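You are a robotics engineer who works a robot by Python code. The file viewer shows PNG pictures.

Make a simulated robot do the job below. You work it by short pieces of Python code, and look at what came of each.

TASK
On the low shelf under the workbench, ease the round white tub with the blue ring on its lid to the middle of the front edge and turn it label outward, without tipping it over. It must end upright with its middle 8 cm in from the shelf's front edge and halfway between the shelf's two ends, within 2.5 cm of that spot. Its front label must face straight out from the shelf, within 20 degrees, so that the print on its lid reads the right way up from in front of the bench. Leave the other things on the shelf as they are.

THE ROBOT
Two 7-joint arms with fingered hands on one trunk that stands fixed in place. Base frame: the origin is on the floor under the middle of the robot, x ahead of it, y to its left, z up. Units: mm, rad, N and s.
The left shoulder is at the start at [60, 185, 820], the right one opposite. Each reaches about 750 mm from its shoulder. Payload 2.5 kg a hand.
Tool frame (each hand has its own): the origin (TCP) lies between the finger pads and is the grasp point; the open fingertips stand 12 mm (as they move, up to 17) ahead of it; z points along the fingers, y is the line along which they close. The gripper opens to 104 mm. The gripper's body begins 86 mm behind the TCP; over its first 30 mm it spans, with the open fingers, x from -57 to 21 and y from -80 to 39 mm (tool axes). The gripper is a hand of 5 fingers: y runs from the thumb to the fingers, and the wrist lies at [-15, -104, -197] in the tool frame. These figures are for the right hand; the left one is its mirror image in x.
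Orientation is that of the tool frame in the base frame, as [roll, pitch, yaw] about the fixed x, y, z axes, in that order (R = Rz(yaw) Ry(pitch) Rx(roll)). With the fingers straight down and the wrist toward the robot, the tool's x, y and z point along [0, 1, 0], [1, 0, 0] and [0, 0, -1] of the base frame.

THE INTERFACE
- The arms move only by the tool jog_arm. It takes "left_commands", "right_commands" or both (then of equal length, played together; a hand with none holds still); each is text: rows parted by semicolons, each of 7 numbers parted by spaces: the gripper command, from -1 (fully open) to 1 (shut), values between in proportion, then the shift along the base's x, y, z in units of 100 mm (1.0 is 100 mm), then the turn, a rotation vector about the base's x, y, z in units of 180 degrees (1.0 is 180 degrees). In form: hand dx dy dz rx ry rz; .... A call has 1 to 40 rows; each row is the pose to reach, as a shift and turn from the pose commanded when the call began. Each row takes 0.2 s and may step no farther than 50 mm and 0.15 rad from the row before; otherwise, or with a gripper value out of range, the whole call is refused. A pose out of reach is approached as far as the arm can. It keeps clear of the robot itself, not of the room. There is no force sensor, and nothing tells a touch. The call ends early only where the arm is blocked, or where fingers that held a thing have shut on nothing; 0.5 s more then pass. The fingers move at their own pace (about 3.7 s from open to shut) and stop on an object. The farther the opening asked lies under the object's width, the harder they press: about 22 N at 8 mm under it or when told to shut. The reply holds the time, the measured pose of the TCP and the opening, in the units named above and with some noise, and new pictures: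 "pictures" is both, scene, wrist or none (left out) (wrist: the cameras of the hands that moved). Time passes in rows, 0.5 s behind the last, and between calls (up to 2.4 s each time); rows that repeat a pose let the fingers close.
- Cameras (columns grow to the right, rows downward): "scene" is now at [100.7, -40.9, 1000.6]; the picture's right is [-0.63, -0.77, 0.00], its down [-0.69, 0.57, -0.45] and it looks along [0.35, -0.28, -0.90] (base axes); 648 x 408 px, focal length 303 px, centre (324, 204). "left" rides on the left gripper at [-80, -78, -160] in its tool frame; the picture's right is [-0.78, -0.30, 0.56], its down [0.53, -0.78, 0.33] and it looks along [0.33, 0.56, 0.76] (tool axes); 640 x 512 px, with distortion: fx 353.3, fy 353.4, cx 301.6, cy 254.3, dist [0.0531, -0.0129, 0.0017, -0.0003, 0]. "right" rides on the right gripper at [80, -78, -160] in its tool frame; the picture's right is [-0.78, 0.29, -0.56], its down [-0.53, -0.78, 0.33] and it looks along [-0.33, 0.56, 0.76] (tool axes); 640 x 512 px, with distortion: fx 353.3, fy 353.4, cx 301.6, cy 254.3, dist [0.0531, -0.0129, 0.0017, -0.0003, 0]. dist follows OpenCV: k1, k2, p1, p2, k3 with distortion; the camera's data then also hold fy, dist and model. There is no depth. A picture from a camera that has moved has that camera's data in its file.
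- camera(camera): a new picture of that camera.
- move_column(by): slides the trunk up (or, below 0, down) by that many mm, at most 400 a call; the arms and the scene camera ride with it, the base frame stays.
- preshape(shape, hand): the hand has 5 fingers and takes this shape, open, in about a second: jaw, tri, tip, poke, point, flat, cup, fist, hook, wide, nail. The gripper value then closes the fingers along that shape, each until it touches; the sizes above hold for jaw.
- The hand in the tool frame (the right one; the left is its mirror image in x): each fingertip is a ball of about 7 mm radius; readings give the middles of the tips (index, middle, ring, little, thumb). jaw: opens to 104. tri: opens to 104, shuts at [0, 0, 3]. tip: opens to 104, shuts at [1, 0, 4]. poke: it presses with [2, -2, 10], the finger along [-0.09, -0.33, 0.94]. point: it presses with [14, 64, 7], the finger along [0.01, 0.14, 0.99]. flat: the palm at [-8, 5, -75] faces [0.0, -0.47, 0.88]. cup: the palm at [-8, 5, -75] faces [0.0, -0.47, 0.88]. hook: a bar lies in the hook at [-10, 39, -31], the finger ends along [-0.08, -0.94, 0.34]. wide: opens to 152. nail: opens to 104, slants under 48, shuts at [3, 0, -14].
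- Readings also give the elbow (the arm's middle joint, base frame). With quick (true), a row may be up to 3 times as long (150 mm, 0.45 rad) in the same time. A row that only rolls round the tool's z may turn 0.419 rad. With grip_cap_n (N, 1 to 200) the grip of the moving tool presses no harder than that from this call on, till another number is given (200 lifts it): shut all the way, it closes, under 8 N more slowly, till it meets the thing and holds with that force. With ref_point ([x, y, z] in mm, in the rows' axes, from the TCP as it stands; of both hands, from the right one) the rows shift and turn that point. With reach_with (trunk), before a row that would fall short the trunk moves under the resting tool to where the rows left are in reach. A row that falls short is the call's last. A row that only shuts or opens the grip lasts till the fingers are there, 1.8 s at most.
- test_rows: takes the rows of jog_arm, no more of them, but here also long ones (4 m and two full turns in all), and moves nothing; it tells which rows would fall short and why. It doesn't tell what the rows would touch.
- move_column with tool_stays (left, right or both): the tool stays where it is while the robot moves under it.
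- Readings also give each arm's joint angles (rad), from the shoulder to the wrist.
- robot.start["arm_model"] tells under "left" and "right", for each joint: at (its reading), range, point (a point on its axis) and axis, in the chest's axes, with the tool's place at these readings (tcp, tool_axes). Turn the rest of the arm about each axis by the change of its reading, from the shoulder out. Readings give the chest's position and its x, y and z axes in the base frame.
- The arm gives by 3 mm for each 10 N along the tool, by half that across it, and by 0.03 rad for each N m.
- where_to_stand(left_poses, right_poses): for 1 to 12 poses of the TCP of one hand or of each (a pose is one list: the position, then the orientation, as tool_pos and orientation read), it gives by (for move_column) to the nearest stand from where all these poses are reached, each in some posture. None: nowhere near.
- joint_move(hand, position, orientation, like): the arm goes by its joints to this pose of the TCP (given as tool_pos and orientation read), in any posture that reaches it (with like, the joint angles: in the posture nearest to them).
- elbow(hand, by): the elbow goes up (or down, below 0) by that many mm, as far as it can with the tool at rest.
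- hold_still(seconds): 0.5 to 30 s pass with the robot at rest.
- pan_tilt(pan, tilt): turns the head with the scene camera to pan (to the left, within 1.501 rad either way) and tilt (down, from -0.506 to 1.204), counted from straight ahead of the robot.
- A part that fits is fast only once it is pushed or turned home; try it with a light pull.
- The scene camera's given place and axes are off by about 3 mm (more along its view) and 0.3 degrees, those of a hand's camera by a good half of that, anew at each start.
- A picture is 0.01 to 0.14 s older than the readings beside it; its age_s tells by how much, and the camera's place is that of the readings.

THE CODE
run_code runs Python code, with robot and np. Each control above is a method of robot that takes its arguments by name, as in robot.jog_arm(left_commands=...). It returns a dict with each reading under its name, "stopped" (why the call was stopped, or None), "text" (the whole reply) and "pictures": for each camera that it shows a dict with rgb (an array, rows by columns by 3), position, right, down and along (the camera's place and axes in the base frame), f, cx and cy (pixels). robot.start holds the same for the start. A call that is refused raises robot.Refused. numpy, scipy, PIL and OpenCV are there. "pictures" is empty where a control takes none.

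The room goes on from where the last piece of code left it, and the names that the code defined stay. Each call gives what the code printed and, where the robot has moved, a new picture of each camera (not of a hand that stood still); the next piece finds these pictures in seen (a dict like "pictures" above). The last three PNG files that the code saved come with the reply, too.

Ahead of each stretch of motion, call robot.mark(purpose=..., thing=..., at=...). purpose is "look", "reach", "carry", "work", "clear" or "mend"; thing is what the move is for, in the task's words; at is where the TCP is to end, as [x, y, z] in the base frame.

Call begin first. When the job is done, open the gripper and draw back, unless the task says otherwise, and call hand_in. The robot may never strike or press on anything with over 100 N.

Request:
begin()

```text
The code runs in /workdir/runs/start0.
clock: 0.0
left_tool_pos: [372.5, 79.9, 566.1]
left_orientation: [-3.139, -0.002, 1.57]
left_opening: 103.7
left_shape: jaw
left_fingertips: [[-6.4, 57.7, 2.9], [11.1, 59.5, 4.3], [28.2, 60.3, -0.6], [43.0, 56.6, -18.7], [-0.3, -59.4, 2.0]]
left_joint angles: [0.223, 0.009, -0.445, 2.379, -0.187, -1.983, 0.339]
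left_elbow: [137.7, 179.5, 559.9]
right_tool_pos: [351.6, -265.3, 526.2]
right_orientation: [-3.14, 0.002, 1.574]
right_opening: 103.9
right_shape: jaw
right_fingertips: [[5.6, 57.5, 3.6], [-11.2, 58.6, 3.5], [-28.2, 58.5, -0.4], [-42.6, 57.2, -18.9], [-0.5, -59.2, 2.1]]
right_joint angles: [-0.272, 0.798, 0.176, 2.398, 0.613, -1.403, 0.466]
right_elbow: [29.1, -381.8, 633.0]
trunk travel left (down, up): [-375.0, 475.0]
chest position: [1.3, -0.0, 820.6]
chest axes: [[1.0, 0.0, -0.0021], [0.0, 1.0, 0.0013], [0.0021, -0.0013, 1.0]]
head pan, tilt: [-0.684, 1.107]
at 0 s; pictures: scene, right, left
```

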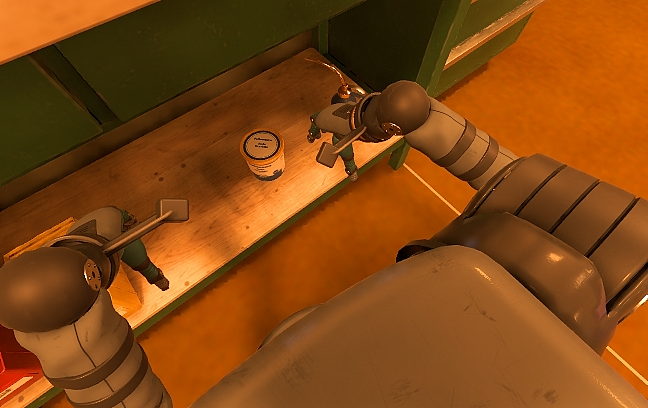

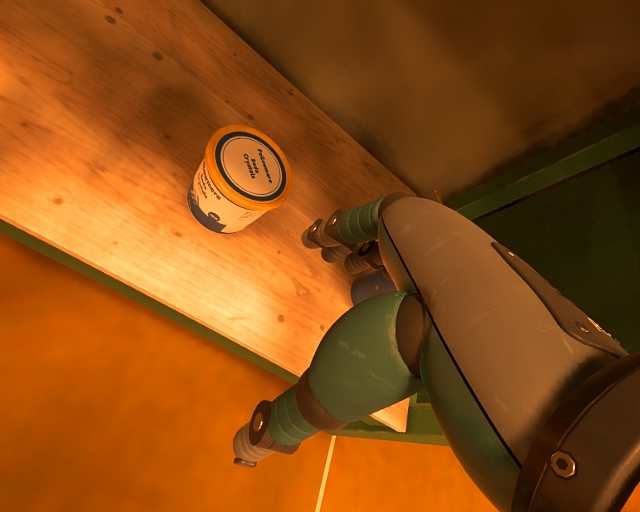

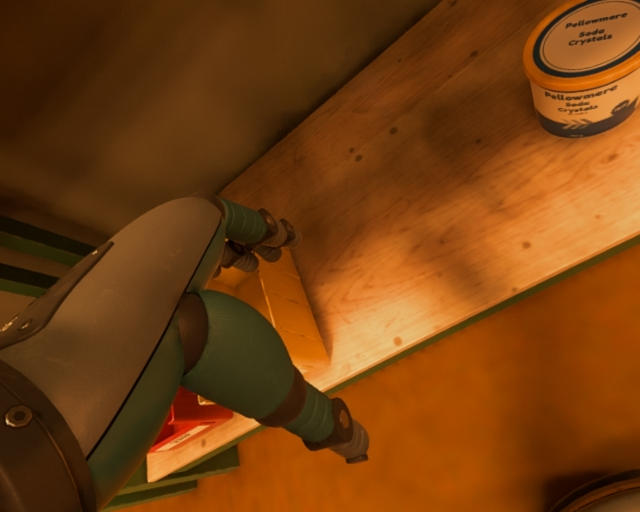

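```python
from PIL import Image
import cv2, json
S=robot.start
print(S.keys())
for k,p in S['pictures'].items():
    print(k,{a:b for a,b in p.items() if a!='rgb'})
    Image.fromarray(p['rgb']).resize((p['rgb'].shape[1]*2,p['rgb'].shape[0]*2),Image.LANCZOS).save(f's_{k}.png')
print(S['arm_model'])
```

```text
dict_keys(['stopped', 'text', 'clock', 'left_tool_pos', 'left_orientation', 'left_opening', 'left_shape', 'left_fingertips', 'left_joint angles', 'left_elbow', 'right_tool_pos', 'right_orientation', 'right_opening', 'right_shape', 'right_fingertips', 'right_joint angles', 'right_elbow', 'trunk travel left (down, up)', 'chest position', 'chest axes', 'head pan, tilt', 'pictures', 'arm_model'])
scene {'position': array([ 100.7,  -40.9, 1000.6]), 'right': array([-6.323e-01, -7.747e-01,  3.000e-04]), 'down': array([-0.6935,  0.5658, -0.446 ]), 'along': array([ 0.3454, -0.2822, -0.895 ]), 'f': 302.9, 'cx': 324.0, 'cy': 204.0, 'age_s': 0.037}
right {'position': array([ 274.2, -184.2,  687.3]), 'right': array([ 0.2973, -0.7763,  0.5558]), 'down': array([-0.7773, -0.5348, -0.3312]), 'along': array([ 0.5544, -0.3335, -0.7625]), 'f': 353.3, 'cx': 301.6, 'cy': 254.3, 'fy': 353.4, 'dist': array([ 0.0531, -0.0129,  0.0017, -0.0003,  0.    ]), 'model': 'radial', 'age_s': 0.049}
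left {'position': array([2.963e+02, 3.000e-01, 7.275e+02]), 'right': array([-0.2963, -0.7748, -0.5585]), 'down': array([-0.7765,  0.5358, -0.3315]), 'along': array([ 0.5561,  0.3354, -0.7604]), 'f': 353.3, 'cx': 301.6, 'cy': 254.3, 'fy': 353.4, 'dist': array([ 0.0531, -0.0129,  0.0017, -0.0003,  0.    ]), 'model': 'radial', 'age_s': 0.036}
{'left': {'at': [0.2227, 0.00838, -0.44523, 2.37941, -0.18692, -1.98304, 0.33772], 'range': [[-1.15192, 2.96706], [-0.40143, 2.56563], [-2.56563, 2.56563], [0.03491, 2.51327], [-2.86234, 2.86234], [-2.00713, 2.00713], [-3.00197, 3.00197]], 'point': [[58.3, 125.8, -0.1], [58.3, 186.0, -0.2], [76.4, 186.6, -79.1], [136.1, 179.4, -259.4], [188.4, 148.6, -201.3], [265.9, 96.1, -55.3], [299.1, 96.1, -99.1]], 'axis': [[0.0, -1.0, 0.0013], [0.9748, 0.0003, 0.223], [-0.2229, -0.0071, 0.9748], [-0.4182, -0.9026, -0.1022], [-0.4468, 0.3024, -0.842], [-0.2638, -0.9438, -0.1989], [-0.6042, 0.0009, 0.7969]], 'slides': [False, False, False, False, False, False, False], 'tcp': [370.9, 80.9, -252.2], 'tool_axes': [[-0.0002, 1.0, -0.0013], [1.0, 0.0002, 0.003], [0.003, -0.0013, -1.0]]}, 'right': {'at': [-0.27297, 0.79779, 0.17645, 2.39738, 0.61244, -1.40237, 0.46548], 'range': [[-1.15192, 2.96706], [-0.40143, 2.56563], [-2.56563, 2.56563], [0.03491, 2.51327], [-2.86234, 2.86234], [-2.00713, 2.00713], [-3.00197, 3.00197]], 'point': [[58.3, -123.8, 0.2], [58.3, -184.0, 0.3], [43.2, -242.0, -54.1], [27.5, -379.9, -183.9], [104.9, -355.2, -162.7], [244.1, -278.2, -93.7], [277.4, -278.3, -137.5]], 'axis': [[0.0, -1.0, 0.0013], [-0.9635, 0.0003, 0.2676], [-0.1868, -0.7167, -0.6719], [0.0194, -0.6865, 0.7269], [0.8028, 0.444, 0.3979], [0.3584, -0.8927, 0.2731], [0.6043, -0.0011, -0.7967]], 'slides': [False, False, False, False, False, False, False], 'tcp': [349.2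, -263.5, -290.6], 'tool_axes': [[-0.0009, 1.0, -0.002], [1.0, 0.0009, 0.0031], [0.0031, -0.002, -1.0]]}}
at 0 s; pictures: s_scene.png, s_right.png, s_left.png
```

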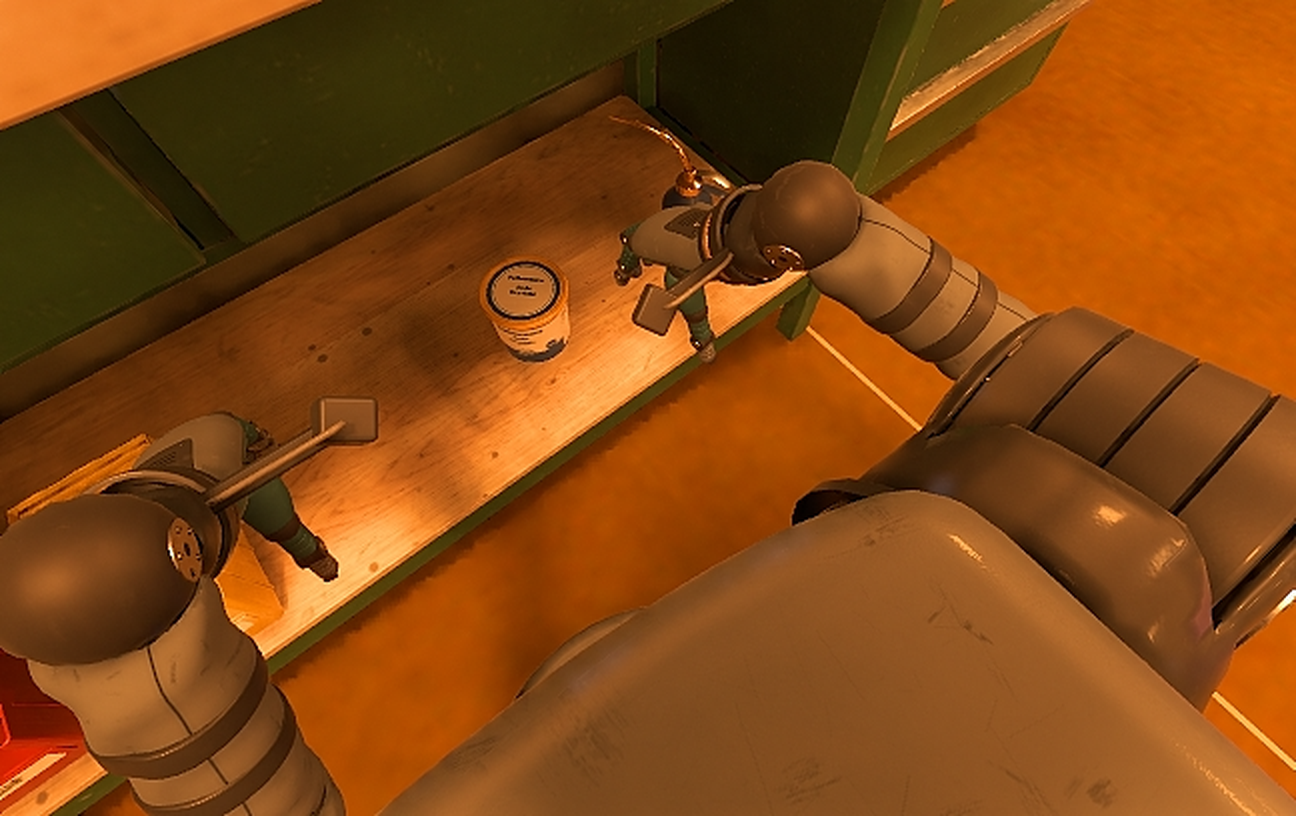

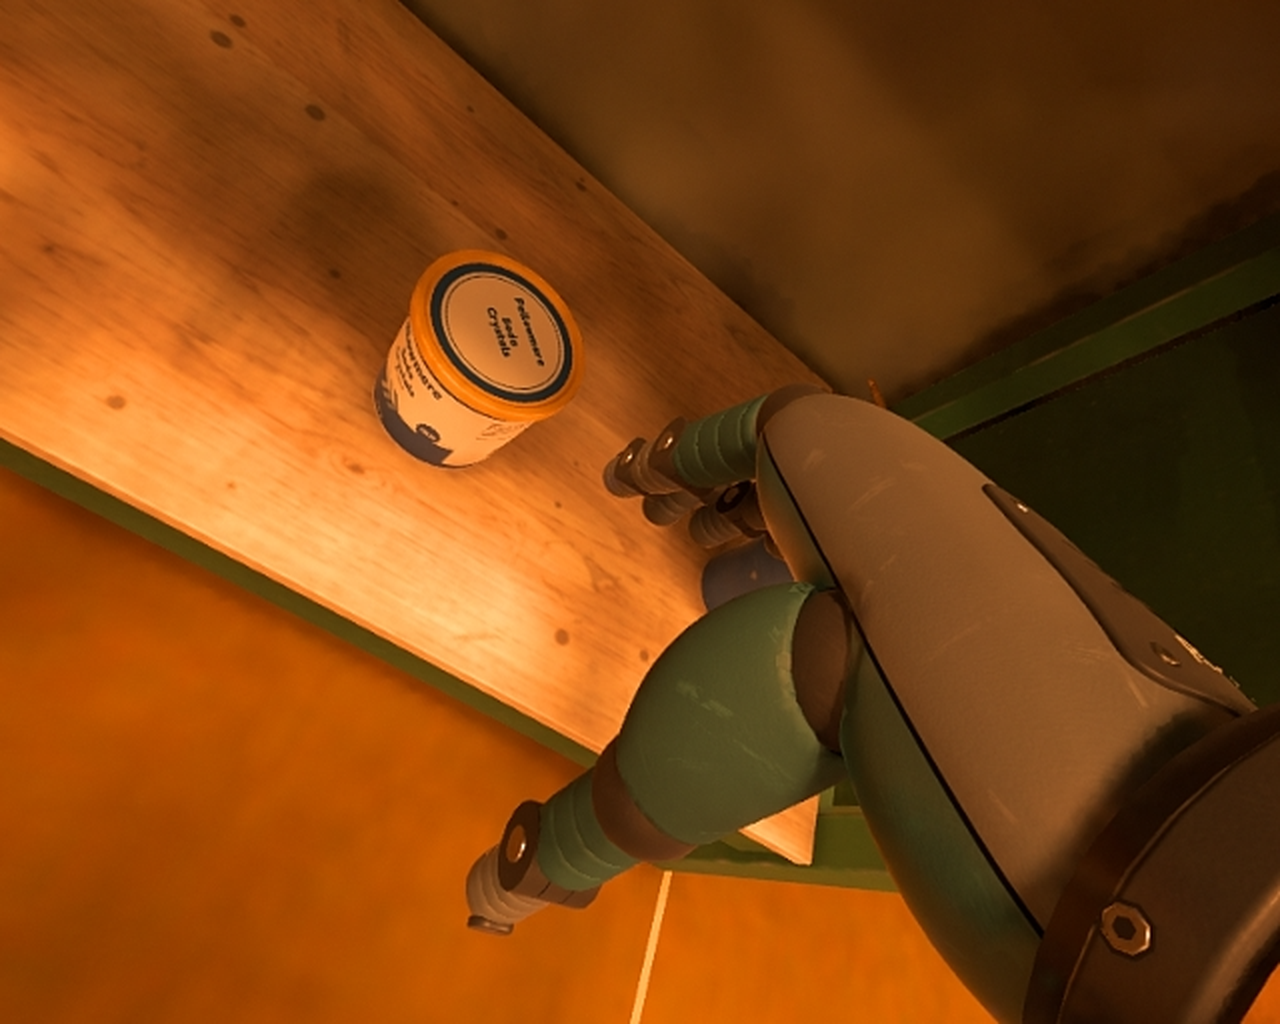

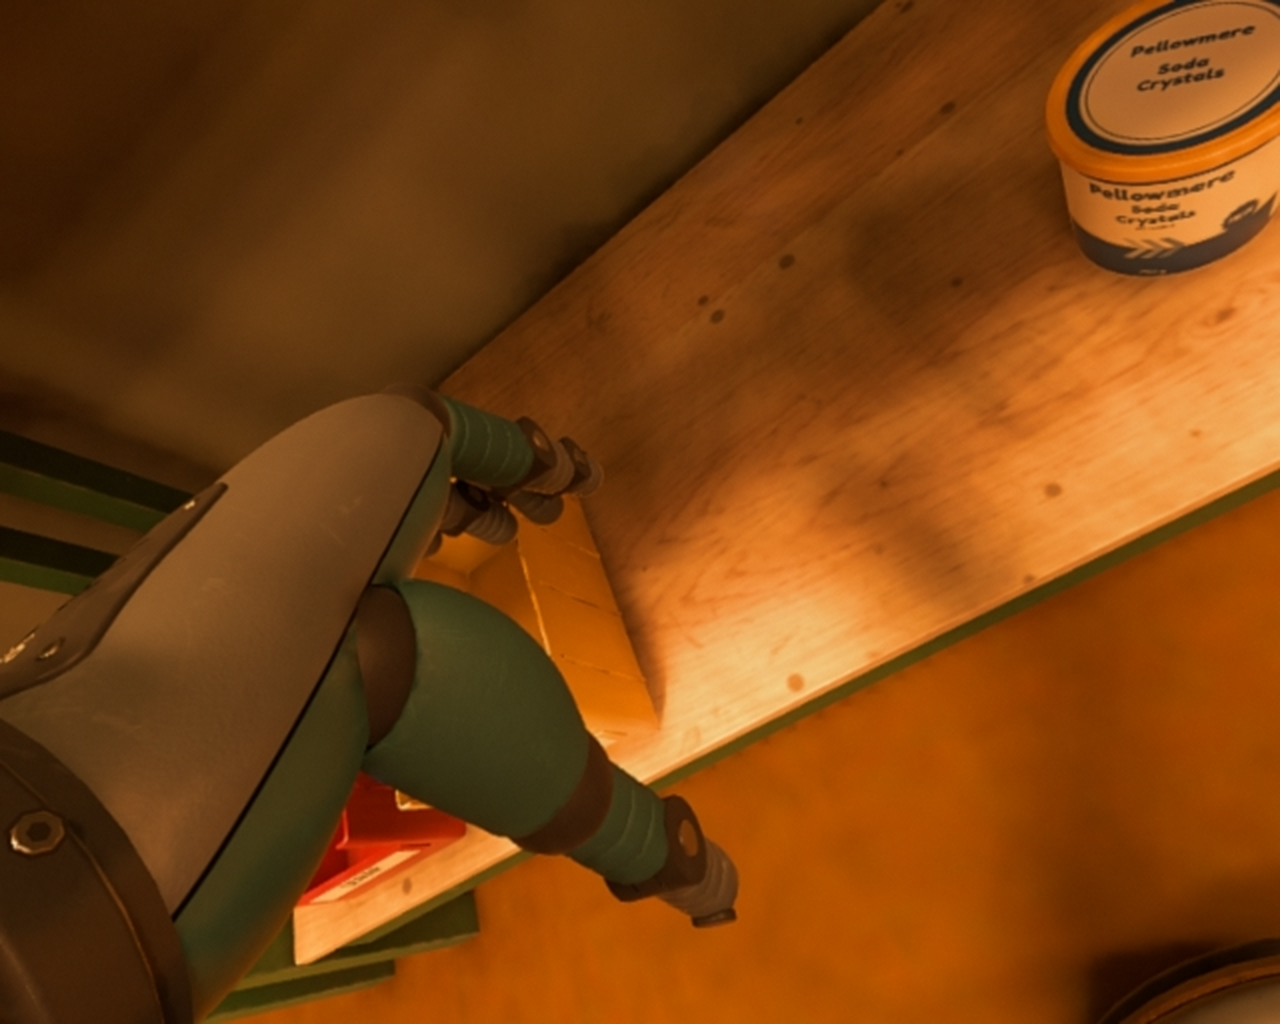

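```python
def ray(p,u,v):
    K=np.array([[p['f'],0,p['cx']],[0,p.get('fy',p['f']),p['cy']],[0,0,1]])
    d=np.array(p['dist']) if 'dist' in p else np.zeros(5)
    x,y=cv2.undistortPoints(np.array([[[u,v]]],float),K,d)[0,0]
    r=p['right']*x+p['down']*y+p['along']
    return np.array(p['position']),r/np.linalg.norm(r)
def proj(p,X):
    X=np.atleast_2d(X)-p['position']
    c=np.stack([X@p['right'],X@p['down'],X@p['along']],1)
    K=np.array([[p['f'],0,p['cx']],[0,p.get('fy',p['f']),p['cy']],[0,0,1]])
    d=np.array(p['dist']) if 'dist' in p else np.zeros(5)
    return cv2.projectPoints(c,np.zeros(3),np.zeros(3),K,d)[0][:,0]
def tri(rs):
    A=np.zeros((3,3));b=np.zeros(3)
    for o,d in rs:
        M=np.eye(3)-np.outer(d,d);A+=M;b+=M@o
    X=np.linalg.solve(A,b)
    return X,[round(float(np.linalg.norm(np.cross(X-o,d))),1) for o,d in rs]
def onz(p,u,v,z):
    o,d=ray(p,u,v);return o+d*(z-o[2])/d[2]
P=S['pictures']
h=lambda a:(a[0]/2-.25,a[1]/2-.25)
pts={'A':dict(scene=(366,331),right=(315,113),left=(786,262)),
'B':dict(scene=(322,358),right=(221,39),left=(717,316)),
'C':dict(scene=(313,348),right=(237,21),left=(703,300)),
'D':dict(scene=(494,455),right=(116,402),left=(1052,490)),
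'E':dict(scene=(373,567),left=(796,682)),
'F':dict(scene=(42,797),left=(406,886)),
'Soda':dict(scene=(524,287),right=(508,330),left=(1184,67))}
np.set_printoptions(precision=1,suppress=True)
for k,d in pts.items():
    print(k,tri([ray(P[c],*h(a)) for c,a in d.items()]))
def crop(p,box,s,name):
    im=Image.fromarray(p['rgb']).crop(box);im=im.resize((im.width*s,im.height*s),Image.BICUBIC);im.save(name)
crop(P['scene'],(225,115,305,195),10,'a.png')
crop(P['right'],(175,115,305,245),7,'b.png')
crop(P['left'],(500,0,640,150),6,'c.png')
```

```text
A (array([764.8, -31.8, 234.2]), [3.5, 2.8, 1.6])
B (array([758.9,  40.4, 238.8]), [3.7, 2.7, 2.3])
C (array([782.9,  43.1, 240.5]), [3.5, 2.6, 2.9])
D (array([470.1, -73. , 239.1]), [2.5, 2.4, 1.4])
E (array([431.4, 119.8, 260.5]), [1.1, 1.1])
F (array([434.5, 494.7, 261.7]), [0.0, 0.0])
Soda (array([ 596.4, -228.9,  347.7]), [3.7, 2.8, 0.9])
at 0 s; pictures: a.png, b.png, c.png
```

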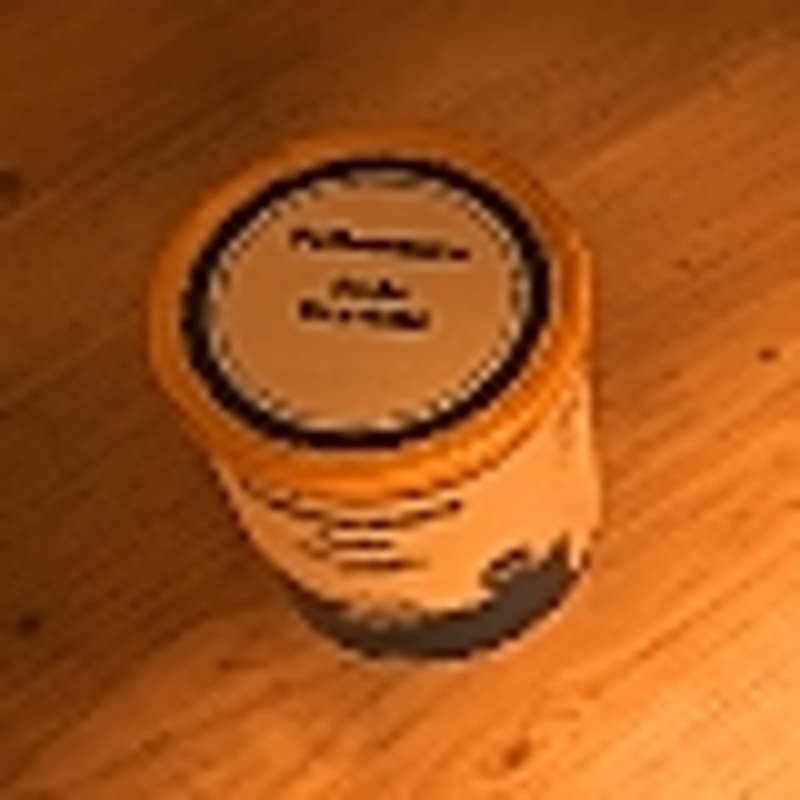

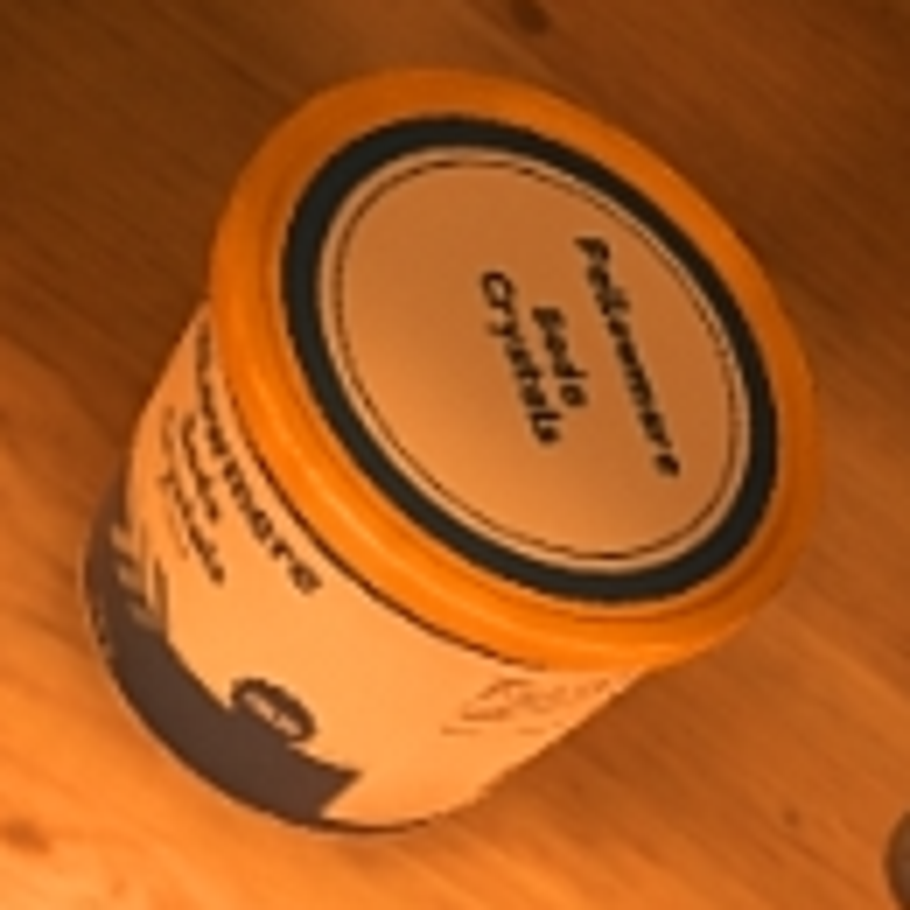

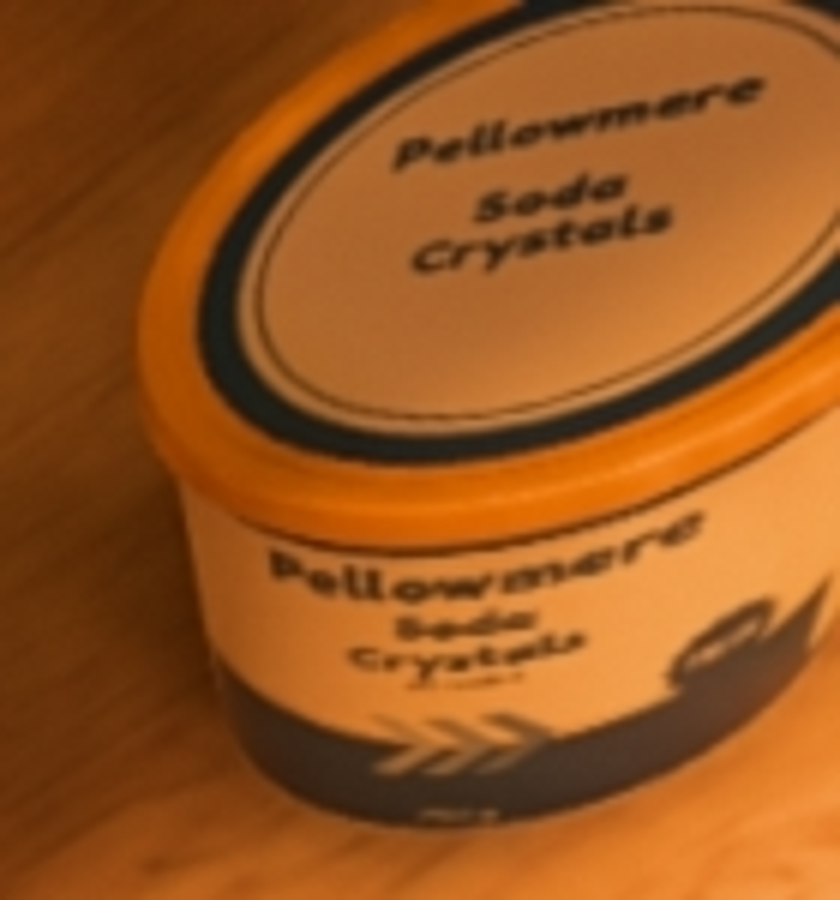

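```python
from scipy.optimize import least_squares
from scipy.spatial.transform import Rotation as Rot
def refine(p,uv,r=4):
    g=p['rgb'].astype(float)[...,0]+p['rgb'].astype(float)[...,1]
    u,v=uv
    for _ in range(3):
        iu,iv=int(round(u)),int(round(v))
        w=g[iv-r:iv+r+1,iu-r:iu+r+1]
        bg=np.median(np.r_[w[0],w[-1],w[:,0],w[:,-1]])
        w=np.clip(bg-w-0.35*(bg-w.min()),0,None)
        yy,xx=np.mgrid[iv-r:iv+r+1,iu-r:iu+r+1]
        u,v=(w*xx).sum()/w.sum(),(w*yy).sum()/w.sum()
    return u,v
pts['G']=dict(scene=(456,354),right=(334,273),left=(956,282))
pts['H']=dict(scene=(452,267),right=(500,233),left=(948,107))
pts['I']=dict(right=(231,485),left=(1196,433))
pts['J']=dict(right=(470,109),left=(799,120))
pts['K']=dict(right=(455,203),left=(900,152))
obs={}
for k,d in pts.items():
    if k=='Soda':continue
    obs[k]={c:refine(P[c],h(a),4 if c=='scene' or k in 'IJKC' else 6) for c,a in d.items()}
    print(k,{c:np.array(obs[k][c])-h(a) for c,a in d.items()},tri([ray(P[c],*a) for c,a in obs[k].items()]))
def adj(p,x):
    q=dict(p);R=Rot.from_rotvec(x[3:]).as_matrix()
    q['position']=p['position']+x[:3]
    for a in('right','down','along'):q[a]=R@p[a]
    return q
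cams=['scene','right','left'];keys=list(obs)
def res(x):
    Q={c:adj(P[c],x[6*i:6*i+6]) for i,c in enumerate(cams)}
    r=[]
    for i,c in enumerate(cams):
        s=1 if c=='scene' else .6
        r+=list(x[6*i:6*i+3]/(3*s))+list(x[6*i+3:6*i+6]/(0.005*s))
    for j,k in enumerate(keys):
        X=np.r_[x[19+2*j:21+2*j],x[18]]
        for c,a in obs[k].items(): r+=list((proj(Q[c],X)[0]-a)/.4)
    return np.array(r)
x0=np.r_[np.zeros(18),240,np.concatenate([onz(P['left'],*obs[k]['left'],240)[:2] for k in keys])]
o=least_squares(res,x0,x_scale='jac');x=o.x
print(o.cost,x[18],np.sqrt(np.linalg.inv(o.jac.T@o.jac)[18,18]))
for i in range(3):print(x[6*i:6*i+3],np.degrees(x[6*i+3:6*i+6]).round(2).tolist())
Q={c:adj(P[c],x[6*i:6*i+6]) for i,c in enumerate(cams)};ZS=x[18]
for n,c,a in [('RF','right',(810,864)),('LF','left',(297,964)),('RB','scene',(624,95)),('f','right',(0,436)),('f','right',(598,754)),('f','left',(1279,468)),('f','left',(650,785)),('f','scene',(270,659)),('f','scene',(690,355)),('Rside','right',(818,796)),('Lside','left',(294,910))]:
    print(n,onz(Q[c],*h(a),ZS),onz(P[c],*h(a),ZS))
def top(p,z,xr,yr,s):
    xs=np.arange(xr[1],xr[0],-s);ys=np.arange(yr[1],yr[0],-s)
    X,Y=np.meshgrid(xs,ys,indexing='ij')
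    W=np.stack([X.ravel(),Y.ravel(),np.full(X.size,z)],1)
    uv=proj(p,W).reshape(*X.shape,2).astype(np.float32)
    D=W-p['position'];ok=((D@p['along'])/np.linalg.norm(D,axis=1)>.55).reshape(X.shape)
    im=cv2.remap(p['rgb'],uv[...,0],uv[...,1],cv2.INTER_CUBIC);im[~ok]=0
    return im
Image.fromarray(np.vstack([top(Q[c],ZS,(300,1000),(-900,900),1.6) for c in cams])).save('a.png')
```

```text
A {'scene': array([0.2, 0. ]), 'right': array([-0. , -0.3]), 'left': array([ 0.2, -0.3])} (array([762.4, -32.3, 236.7]), [3.4, 2.7, 1.8])
B {'scene': array([-0.,  0.]), 'right': array([0. , 0.1]), 'left': array([-0.1, -0. ])} (array([759.3,  40.6, 238.3]), [3.7, 2.8, 2.3])
C {'scene': array([0.1, 0.5]), 'right': array([ 0.2, -0.1]), 'left': array([-0.1,  0.1])} (array([782.8,  43.4, 240.2]), [3.0, 1.8, 3.1])
D {'scene': array([ 0.2, -0.4]), 'right': array([-0.1,  0. ]), 'left': array([ 0.2, -0.1])} (array([469.6, -73.4, 240.8]), [3.0, 2.6, 1.9])
E {'scene': array([5.4, 5.6]), 'left': array([-0.2,  0.4])} (array([462.6, 145.5, 143.9]), [6.3, 6.3])
F {'scene': array([-0.7, -0.5]), 'left': array([-1.4, -2.6])} (array([438.7, 497.9, 259.8]), [1.4, 1.4])
G {'scene': array([-0.4,  0.2]), 'right': array([0.3, 0.1]), 'left': array([ 0., -0.])} (array([ 642.5, -114.6,  236.5]), [3.1, 2.6, 1.4])
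H {'scene': array([-0.7, -0. ]), 'right': array([0.3, 0.6]), 'left': array([-0.3,  0.4])} (array([ 793.4, -195.1,  232.2]), [2.5, 2.4, 1.1])
I {'right': array([-0.2,  0.1]), 'left': array([-0.4,  0.1])} (array([ 460.4, -145.8,  235.8]), [1.3, 1.3])
J {'right': array([-0. , -0.1]), 'left': array([-0.2,  0.3])} (array([ 900. , -111. ,  232.3]), [1.5, 1.5])
K {'right': array([-0.2, -0.2]), 'left': array([-0.4,  0.1])} (array([ 785.7, -148.4,  233.3]), [1.3, 1.3])
103.96265561055326 237.3039563761924 4.847345698175766
[ 4.3 -0.3  2. ] [0.32, 0.27, -0.02]
[ 0.5 -0.7  0.6] [-0.0, -0.11, 0.02]
[-2.1  0.8 -1.3] [-0.19, -0.09, -0.04]
RF [ 426.7 -667.5  237.3] [ 424.9 -665.8  237.3]
LF [425.8 662.7 237.3] [427.5 668.1 237.3]
RB [ 933.9 -657.4  237.3] [ 939.4 -665.7  237.3]
f [422.2 -46.9 237.3] [420.6 -46.5 237.3]
f [ 421.5 -446.6  237.3] [ 419.7 -445.4  237.3]
f [ 422.4 -160.6  237.3] [ 423.9 -159.9  237.3]
f [420.2 259.2 237.3] [421.8 261.2 237.3]
f [423.2 272.  237.3] [421.5 267.2 237.3]
f [ 424.7 -380.   237.3] [ 424.8 -384.6  237.3]
Rside [ 481.5 -667.5  237.3] [ 479.5 -665.8  237.3]
Lside [470.8 664.5 237.3] [472.7 669.8 237.3]
at 0 s; pictures: a.png
```

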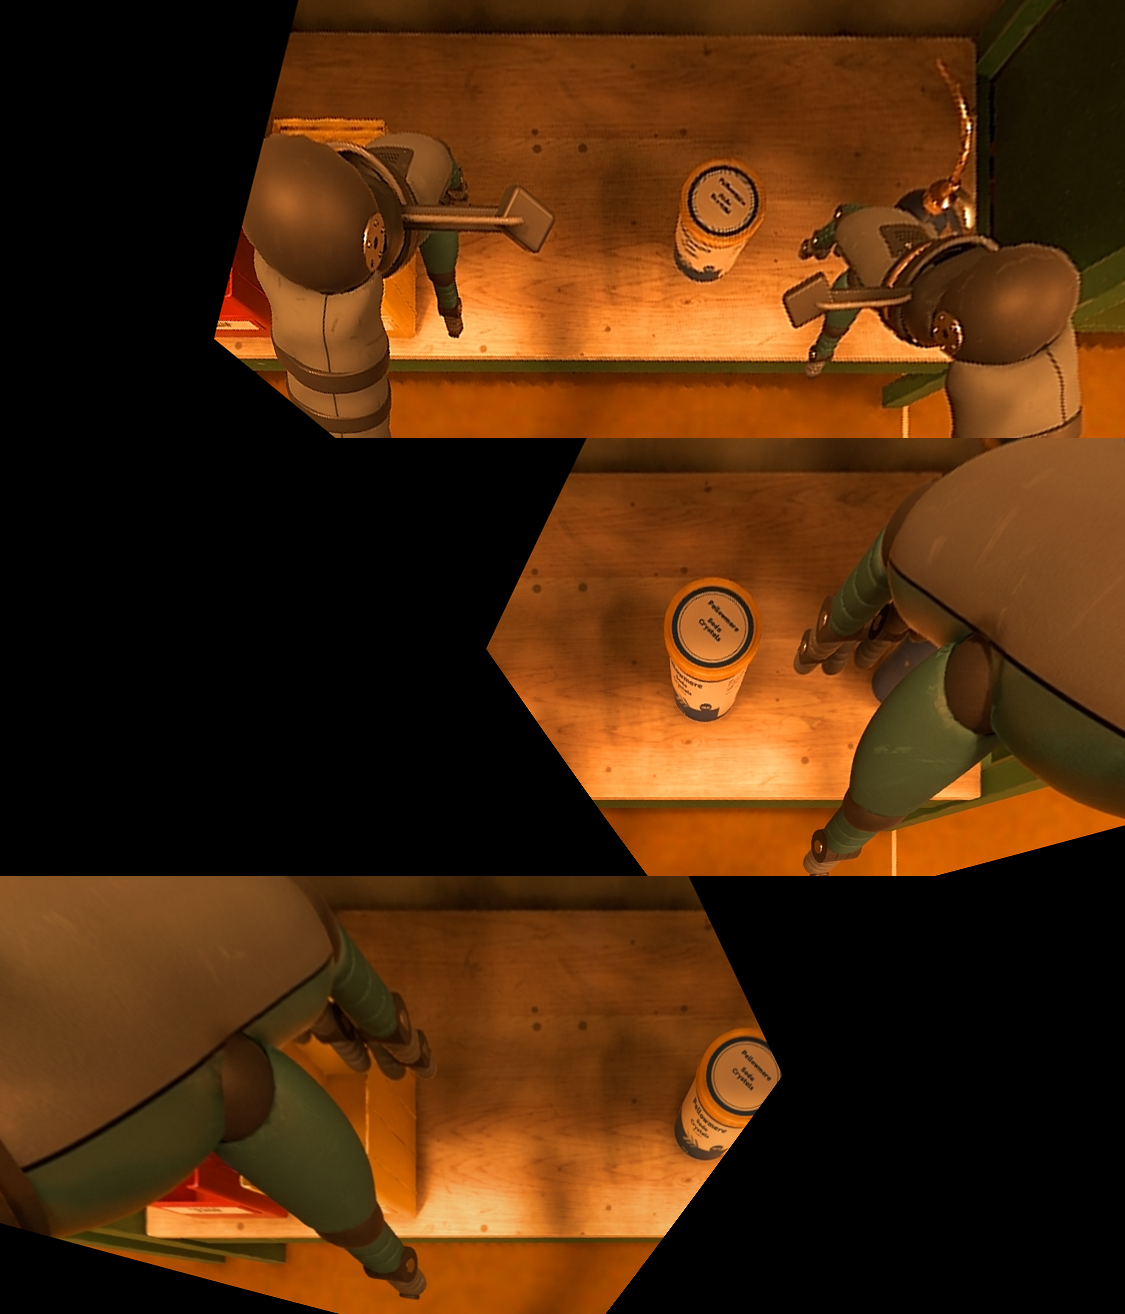

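```python
obs['E']['scene']=h(pts['E']['scene']);obs['F']={c:h(a) for c,a in pts['F'].items()}
o=least_squares(res,x0,x_scale='jac',loss='soft_l1');x=o.x
print(o.cost,x[18],np.sqrt(np.linalg.inv(o.jac.T@o.jac)[18,18]))
for i in range(3):print(x[6*i:6*i+3],np.degrees(x[6*i+3:6*i+6]).round(2).tolist())
Q={c:adj(P[c],x[6*i:6*i+6]) for i,c in enumerate(cams)};ZS=x[18];XB=x.copy()
for n,c,a in [('RF','right',(810,864)),('LF','left',(297,964)),('RB','scene',(624,95)),('f','right',(0,436)),('f','right',(598,754)),('f','left',(1279,468)),('f','left',(650,785)),('f','scene',(270,659)),('f','scene',(690,355))]:
    print(n,onz(Q[c],*h(a),ZS))
cs=lambda a:(225+a[0]/10-.5,115+a[1]/10-.5)
cr=lambda a:(175+a[0]/7-.5,115+a[1]/7-.5)
cl=lambda a:(500+a[0]/6-.5,a[1]/6-.5)
for a,b,c in [((298,238),(592,250),(410,152)),((462,252),(667,463),(750,87)),((306,311),(495,284),(428,257)),((422,322),(547,434),(657,217))]:
    print(tri([ray(Q['scene'],*cs(a)),ray(Q['right'],*cr(b)),ray(Q['left'],*cl(c))]))
ZL=346
Image.fromarray(np.hstack([top(Q[c],ZL,(500,680),(-320,-140),.4) for c in cams])).save('a.png')
Image.fromarray(np.hstack([top(Q[c],ZS,(500,680),(-320,-140),.4) for c in cams])).save('b.png')
for a in [(0,128),(318,0)]:
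    o_,d=ray(Q['scene'],*h(a))
    print([o_+d*(z-o_[2])/d[2] for z in (800,850,900,920)])
for a in [(0,372),(240,243),(740,0)]:
    o_,d=ray(Q['scene'],*h(a))
    print([o_+d*(z-o_[0])/d[0] for z in (420,450,500,950)])
```

```text
3.39654898868668 243.30576092193365 5.08248378741231
[-1.7  0.3  0. ] [0.1, 0.06, 0.13]
[1.  0.4 0.4] [0.05, -0.09, 0.03]
[-0.3 -0.5 -0.4] [-0.1, 0.08, -0.1]
RF [ 424.9 -658.8  243.3]
LF [425.6 656.  243.3]
RB [ 929.5 -655.7  243.3]
f [420.5 -47.3 243.3]
f [ 419.7 -441.3  243.3]
f [ 420.9 -159.4  243.3]
f [419.4 255.9 243.3]
f [415.9 267.2 243.3]
f [ 420.1 -379.1  243.3]
(array([ 617.9, -221.7,  353.3]), [0.2, 0.3, 0.1])
(array([ 585.4, -252.3,  354.3]), [0.6, 0.4, 0.3])
(array([ 596.5, -210.2,  352.9]), [0.2, 0.2, 0.1])
(array([ 574.6, -231.3,  353.2]), [0.7, 0.4, 0.4])
[array([489.3,  43.5, 800. ]), array([392.1,  22.6, 850. ]), array([294.8,   1.6, 900. ]), array([255.8,  -6.8, 920. ])]
[array([ 488.7, -120.5,  800. ]), array([ 391.6, -100.6,  850. ]), array([294.4, -80.7, 900. ]), array([255.6, -72.7, 920. ])]
[array([420. , 115.6, 738.1]), array([450. , 130.2, 713.5]), array([500. , 154.6, 672.6]), array([950. , 373.6, 304.6])]
[array([420. , -10.8, 741.8]), array([450. ,  -8. , 717.6]), array([500. ,  -3.4, 677.3]), array([950. ,  38.4, 314.5])]
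[array([ 420. , -388.2,  734.2]), array([ 450. , -420.7,  709.3]), array([ 500. , -474.8,  667.8]), array([ 950. , -962. ,  294.4])]
at 0 s; pictures: a.png, b.png
```

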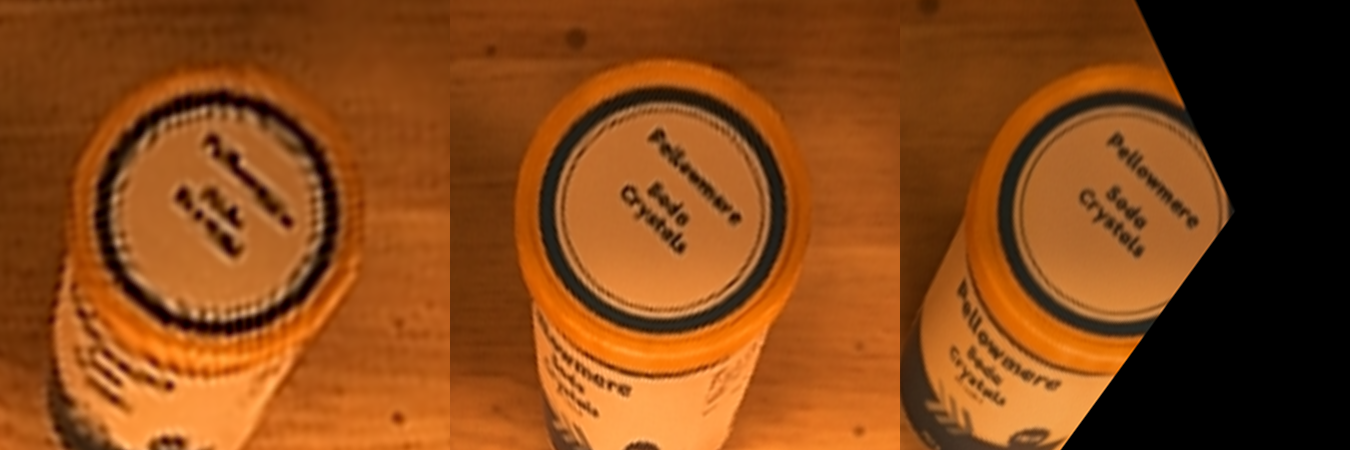

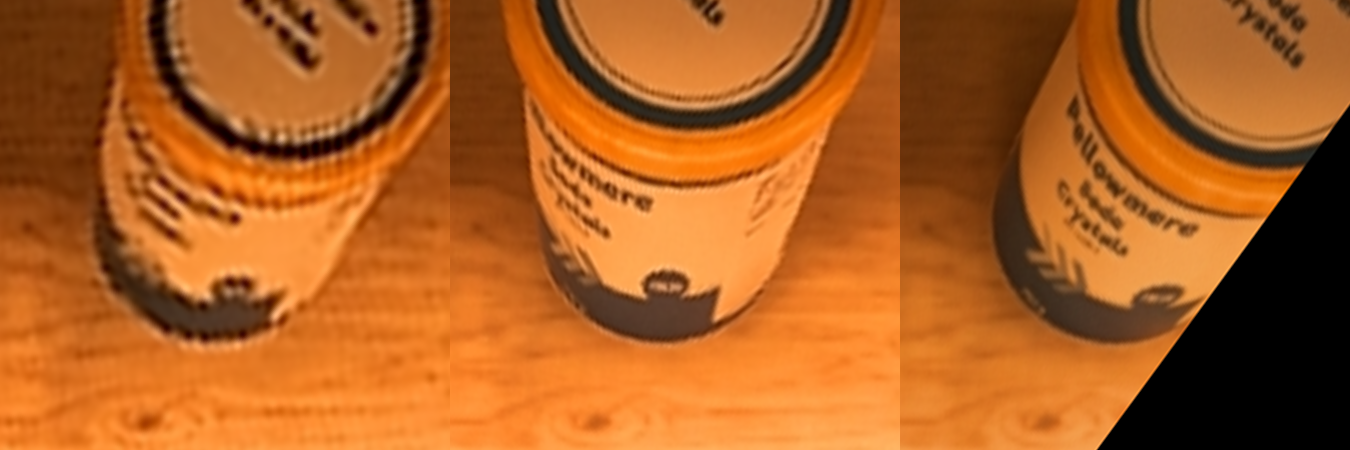

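```python
def ringfit(p,z,c0,show=None):
    s=.4;im=top(p,z,(c0[0]-80,c0[0]+80),(c0[1]-80,c0[1]+80),s)
    g=cv2.GaussianBlur(im[...,0].astype(np.float32),(0,0),2)
    c=np.array([200.,200.])
    for it in range(3):
        pp=[]
        for a in np.radians(np.arange(0,360,5)):
            rr=np.arange(36,53,.2)/s
            u=c[0]+rr*np.cos(a);v=c[1]+rr*np.sin(a)
            val=cv2.remap(g,u[None].astype(np.float32),v[None].astype(np.float32),cv2.INTER_LINEAR)[0]
            i=val.argmin()
            if 3<i<len(rr)-4 and val[i]>8: pp.append((u[i],v[i]))
        pp=np.array(pp)
        f=least_squares(lambda q:np.hypot(*(pp-q[:2]).T)-q[2],[*c,112],loss='cauchy').x;c=f[:2]
    return np.array([c0[0]+80-c[1]*s,c0[1]+80-c[0]*s,f[2]*s]),im
ZL=353.3
ims=[]
for c in cams:
    f,im=ringfit(Q[c],ZL,(590,-224));print(c,f);ims.append(im)
Image.fromarray(np.hstack(ims)).save('a.png')
print('leg foot',onz(Q['scene'],*h((793,338)),0),onz(Q['scene'],*h((809,326)),0))
def ori(d): return [np.pi,0,np.pi/2+np.radians(d)]
for y0 in(-20,-10,0,10):
    r=robot.where_to_stand(right_poses=[[590,-220,400]+ori(y0),[590,-220,335]+ori(y0),[500,0,335]+ori(y0+46),[500,0,410]+ori(y0+46)])
    print(y0,r['text'])
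r=robot.test_rows(right_commands="-1 2.38 0.45 -1.2 0 0 -0.05; -1 2.38 0.45 -1.9 0 0 -0.05; -1 1.48 2.65 -1.9 0 0 0.205")
print(r['text'])
```

```text
scene [ 589.2 -224.7   45.2]
right [ 589.2 -224.1   45.1]
left [ 588.9 -223.8   45.2]
leg foot [ 425.6 -669.6    0. ] [ 425.6 -714.1   -0. ]
-20 by: -200.0
-10 by: -200.0
0 by: -200.0
10 by: -200.0
every row is in reach
right fingertips at the last pose, as now bent (base frame): [[542.0, 40.0, 335.0], [553.0, 27.0, 334.0], [563.0, 14.0, 338.0], [570.0, 1.0, 357.0], [452.0, -35.0, 336.0]]
at 0 s; pictures: scene, a.png
```

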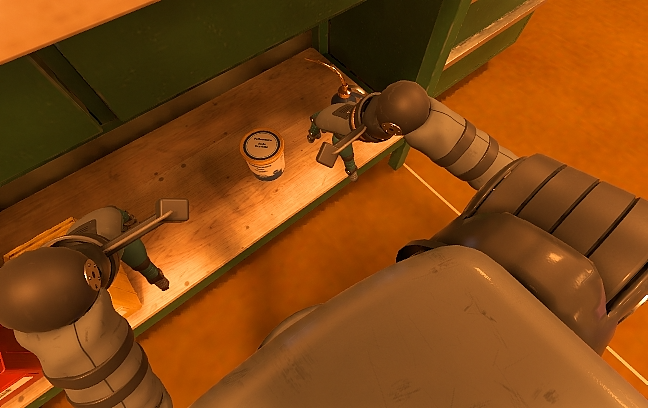

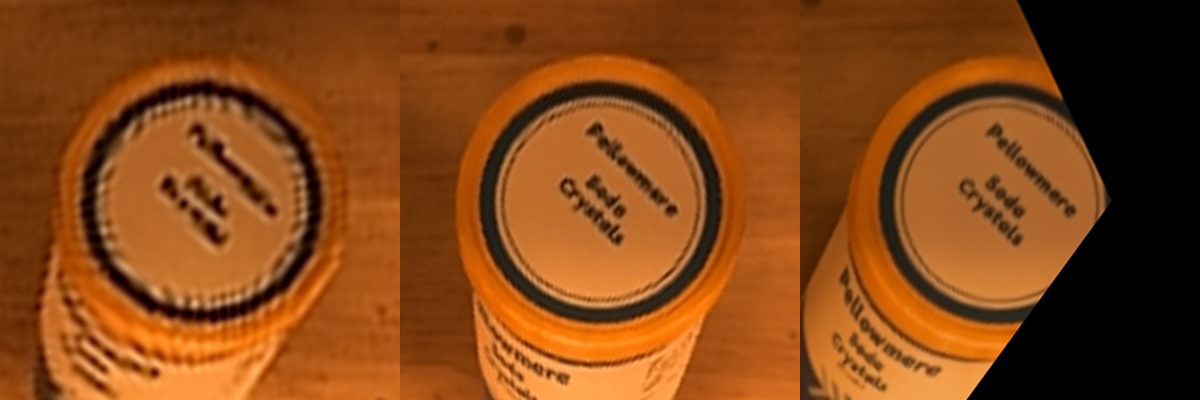

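```python
AM=S['arm_model']
def fk(side,q):
    m=AM[side];R=np.eye(3);t=np.zeros(3);pts_=[]
    for i in range(7):
        p=np.array(m['point'][i]);a=np.array(m['axis'][i]);a=a/np.linalg.norm(a)
        pts_.append(R@p+t)
        Ri=Rot.from_rotvec(a*(q[i]-m['at'][i])).as_matrix()
        t=R@(p-Ri@p)+t;R=R@Ri
    return R@np.array(m['tcp'])+t,R@np.array(m['tool_axes']).T,np.array(pts_)
def ik(side,pos,o,zc,q0):
    Rt=Rot.from_euler('xyz',o).as_matrix();rg=np.array(AM[side]['range'])
    def f(q):
        p,R,_=fk(side,q)
        return np.r_[p+[1.3,0,zc]-pos,200*Rot.from_matrix(R@Rt.T).as_rotvec(),1.0*(q-q0)]
    s=least_squares(f,np.clip(q0,rg[:,0]+1e-3,rg[:,1]-1e-3),bounds=(rg[:,0],rg[:,1]))
    return s.x,np.linalg.norm(s.fun[:6])
for zc in(820,720,670,620):
  for y0 in(-10,0):
    q=np.array(AM['right']['at']);print('zc',zc,'yaw',y0)
    for pos,d in [([470,-245,430],y0/2),([589,-220,400],y0),([589,-220,335],y0),([545,-110,335],y0+23),([500,0,335],y0+46),([500,0,410],y0+46)]:
        q,e=ik('right',np.array(pos),ori(d),zc,q)
        print('   ',pos,q.round(2).tolist(),round(e,1),fk('right',q)[2][3]+[0,0,zc])
```

```text
zc 820 yaw -10
    [470, -245, 430] [0.16, 0.49, -0.2, 1.75, 0.3, -1.19, 0.37] 0.0 [ 117.2 -307.6  586.8]
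    [589, -220, 400] [0.62, 0.24, -0.31, 1.0, 0.15, -0.95, 0.37] 0.0 [ 228.5 -241.3  617.8]
    [589, -220, 335] [0.7, 0.16, -0.33, 0.59, 0.13, -0.64, 0.36] 0.0 [ 245.2 -221.4  628.1]
    [545, -110, 335] [0.52, 0.15, -0.5, 0.96, 0.3, -0.75, 0.12] 0.0 [ 207.4 -216.4  596.8]
    [500, 0, 335] [0.51, 0.07, -0.67, 1.02, 0.46, -0.77, -0.15] 0.0 [ 203.8 -190.8  592.2]
    [500, 0, 410] [0.52, 0.13, -0.64, 1.34, 0.43, -1.05, -0.05] 0.0 [ 205.9 -208.2  594.8]
zc 820 yaw 0
    [470, -245, 430] [0.17, 0.52, -0.2, 1.74, 0.38, -1.16, 0.28] 0.0 [ 117.  -314.4  590.5]
    [589, -220, 400] [0.64, 0.27, -0.32, 0.97, 0.33, -0.91, 0.12] 0.0 [ 229.2 -251.5  621.5]
    [589, -220, 335] [0.72, 0.19, -0.33, 0.55, 0.37, -0.59, 0.01] 0.0 [ 248.1 -228.9  632.7]
    [545, -110, 335] [0.55, 0.17, -0.47, 0.91, 0.51, -0.73, -0.21] 0.0 [ 213.7 -220.5  601.7]
    [500, 0, 335] [0.54, 0.06, -0.62, 0.94, 0.65, -0.79, -0.49] 0.0 [ 212.2 -188.6  597.7]
    [500, 0, 410] [0.55, 0.13, -0.6, 1.28, 0.59, -1.06, -0.31] 0.0 [ 212.4 -207.7  599. ]
zc 720 yaw -10
    [470, -245, 430] [0.32, 0.58, -0.17, 1.96, 0.43, -1.52, 0.42] 0.0 [ 149.5 -329.2  510.8]
    [589, -220, 400] [0.7, 0.33, -0.34, 1.3, 0.24, -1.29, 0.4] 0.0 [ 238.7 -265.   535.6]
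    [589, -220, 335] [0.64, 0.29, -0.37, 1.13, 0.21, -1.07, 0.41] 0.0 [ 229.6 -255.8  523.4]
    [545, -110, 335] [0.55, 0.26, -0.51, 1.37, 0.34, -1.12, 0.22] 0.0 [ 210.3 -245.4  504.9]
    [500, 0, 335] [0.55, 0.16, -0.67, 1.42, 0.46, -1.12, 0.0] 0.0 [ 213.2 -216.4  500.7]
    [500, 0, 410] [0.65, 0.18, -0.64, 1.58, 0.5, -1.35, 0.07] 0.0 [ 233.6 -219.9  517.2]
zc 720 yaw 0
    [470, -245, 430] [0.32, 0.61, -0.16, 1.95, 0.51, -1.48, 0.34] 0.0 [ 147.4 -335.4  514.4]
    [589, -220, 400] [0.7, 0.37, -0.33, 1.28, 0.39, -1.24, 0.2] 0.0 [ 237.4 -274.6  538.8]
    [589, -220, 335] [0.65, 0.33, -0.35, 1.11, 0.36, -1.03, 0.18] 0.0 [ 229.2 -264.3  526.5]
    [545, -110, 335] [0.57, 0.29, -0.49, 1.33, 0.5, -1.08, -0.02] 0.0 [ 213.9 -251.3  509.3]
    [500, 0, 335] [0.58, 0.17, -0.64, 1.36, 0.62, -1.11, -0.24] 0.0 [ 219.7 -218.   505.7]
    [500, 0, 410] [0.68, 0.19, -0.61, 1.53, 0.64, -1.34, -0.14] 0.0 [ 238.8 -223.2  522.4]
zc 670 yaw -10
    [470, -245, 430] [0.45, 0.61, -0.17, 2.01, 0.5, -1.68, 0.44] 0.0 [ 173.6 -335.6  478. ]
    [589, -220, 400] [0.78, 0.36, -0.36, 1.37, 0.3, -1.43, 0.42] 0.0 [ 251.3 -273.6  503.1]
    [589, -220, 335] [0.69, 0.34, -0.38, 1.27, 0.26, -1.24, 0.43] 0.0 [ 236.3 -268.   484.5]
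    [545, -110, 335] [0.61, 0.3, -0.51, 1.49, 0.38, -1.27, 0.26] 0.0 [ 222.2 -254.9  466.9]
    [500, 0, 335] [0.62, 0.19, -0.67, 1.54, 0.5, -1.27, 0.06] 0.0 [ 227.3 -222.7  462.5]
    [500, 0, 410] [0.75, 0.18, -0.63, 1.65, 0.56, -1.49, 0.12] 0.0 [ 252.8 -220.9  485.8]
zc 670 yaw 0
    [470, -245, 430] [0.44, 0.63, -0.15, 2.0, 0.58, -1.64, 0.37] 0.0 [ 170.7 -341.7  481.3]
    [589, -220, 400] [0.78, 0.4, -0.35, 1.35, 0.43, -1.37, 0.23] 0.0 [ 249.2 -282.7  505.7]
    [589, -220, 335] [0.69, 0.37, -0.36, 1.25, 0.4, -1.18, 0.21] 0.0 [ 234.9 -276.2  487.1]
    [545, -110, 335] [0.62, 0.32, -0.49, 1.45, 0.53, -1.23, 0.04] 0.0 [ 224.4 -260.6  470.9]
    [500, 0, 335] [0.65, 0.19, -0.64, 1.48, 0.64, -1.26, -0.16] 0.0 [ 232.5 -224.7  467.2]
    [500, 0, 410] [0.77, 0.19, -0.6, 1.59, 0.69, -1.46, -0.08] 0.0 [ 256.7 -224.6  490.7]
zc 620 yaw -10
    [470, -245, 430] [0.61, 0.62, -0.17, 2.02, 0.57, -1.83, 0.46] 0.0 [ 201.1 -338.2  449.8]
    [589, -220, 400] [0.89, 0.39, -0.38, 1.41, 0.35, -1.55, 0.43] 0.0 [ 266.2 -279.4  475.6]
    [589, -220, 335] [0.77, 0.38, -0.4, 1.35, 0.31, -1.38, 0.44] 0.0 [ 247.5 -277.3  450.8]
    [545, -110, 335] [0.7, 0.32, -0.51, 1.58, 0.44, -1.41, 0.29] 0.0 [ 238.2 -261.1  433.4]
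    [500, 0, 335] [0.71, 0.2, -0.66, 1.62, 0.55, -1.41, 0.12] 0.0 [ 245.1 -225.4  428.8]
    [500, 0, 410] [0.87, 0.17, -0.61, 1.67, 0.62, -1.61, 0.16] 0.0 [ 273.2 -219.   459.5]
zc 620 yaw 0
    [470, -245, 430] [0.6, 0.65, -0.15, 2.01, 0.65, -1.79, 0.39] 0.0 [ 197.6 -344.1  452.3]
    [589, -220, 400] [0.89, 0.42, -0.36, 1.39, 0.47, -1.5, 0.25] 0.0 [ 263.5 -287.9  477.6]
    [589, -220, 335] [0.76, 0.41, -0.37, 1.34, 0.44, -1.32, 0.24] 0.0 [ 245.3 -285.   452.8]
    [545, -110, 335] [0.71, 0.34, -0.49, 1.54, 0.57, -1.37, 0.09] 0.0 [ 239.2 -266.7  436.7]
    [500, 0, 335] [0.73, 0.2, -0.63, 1.56, 0.68, -1.39, -0.1] 0.0 [ 248.8 -227.7  433.1]
    [500, 0, 410] [0.88, 0.18, -0.58, 1.62, 0.74, -1.58, -0.03] 0.0 [ 275.7 -223.   463.9]
at 0 s; pictures: none, as the robot has not moved
```

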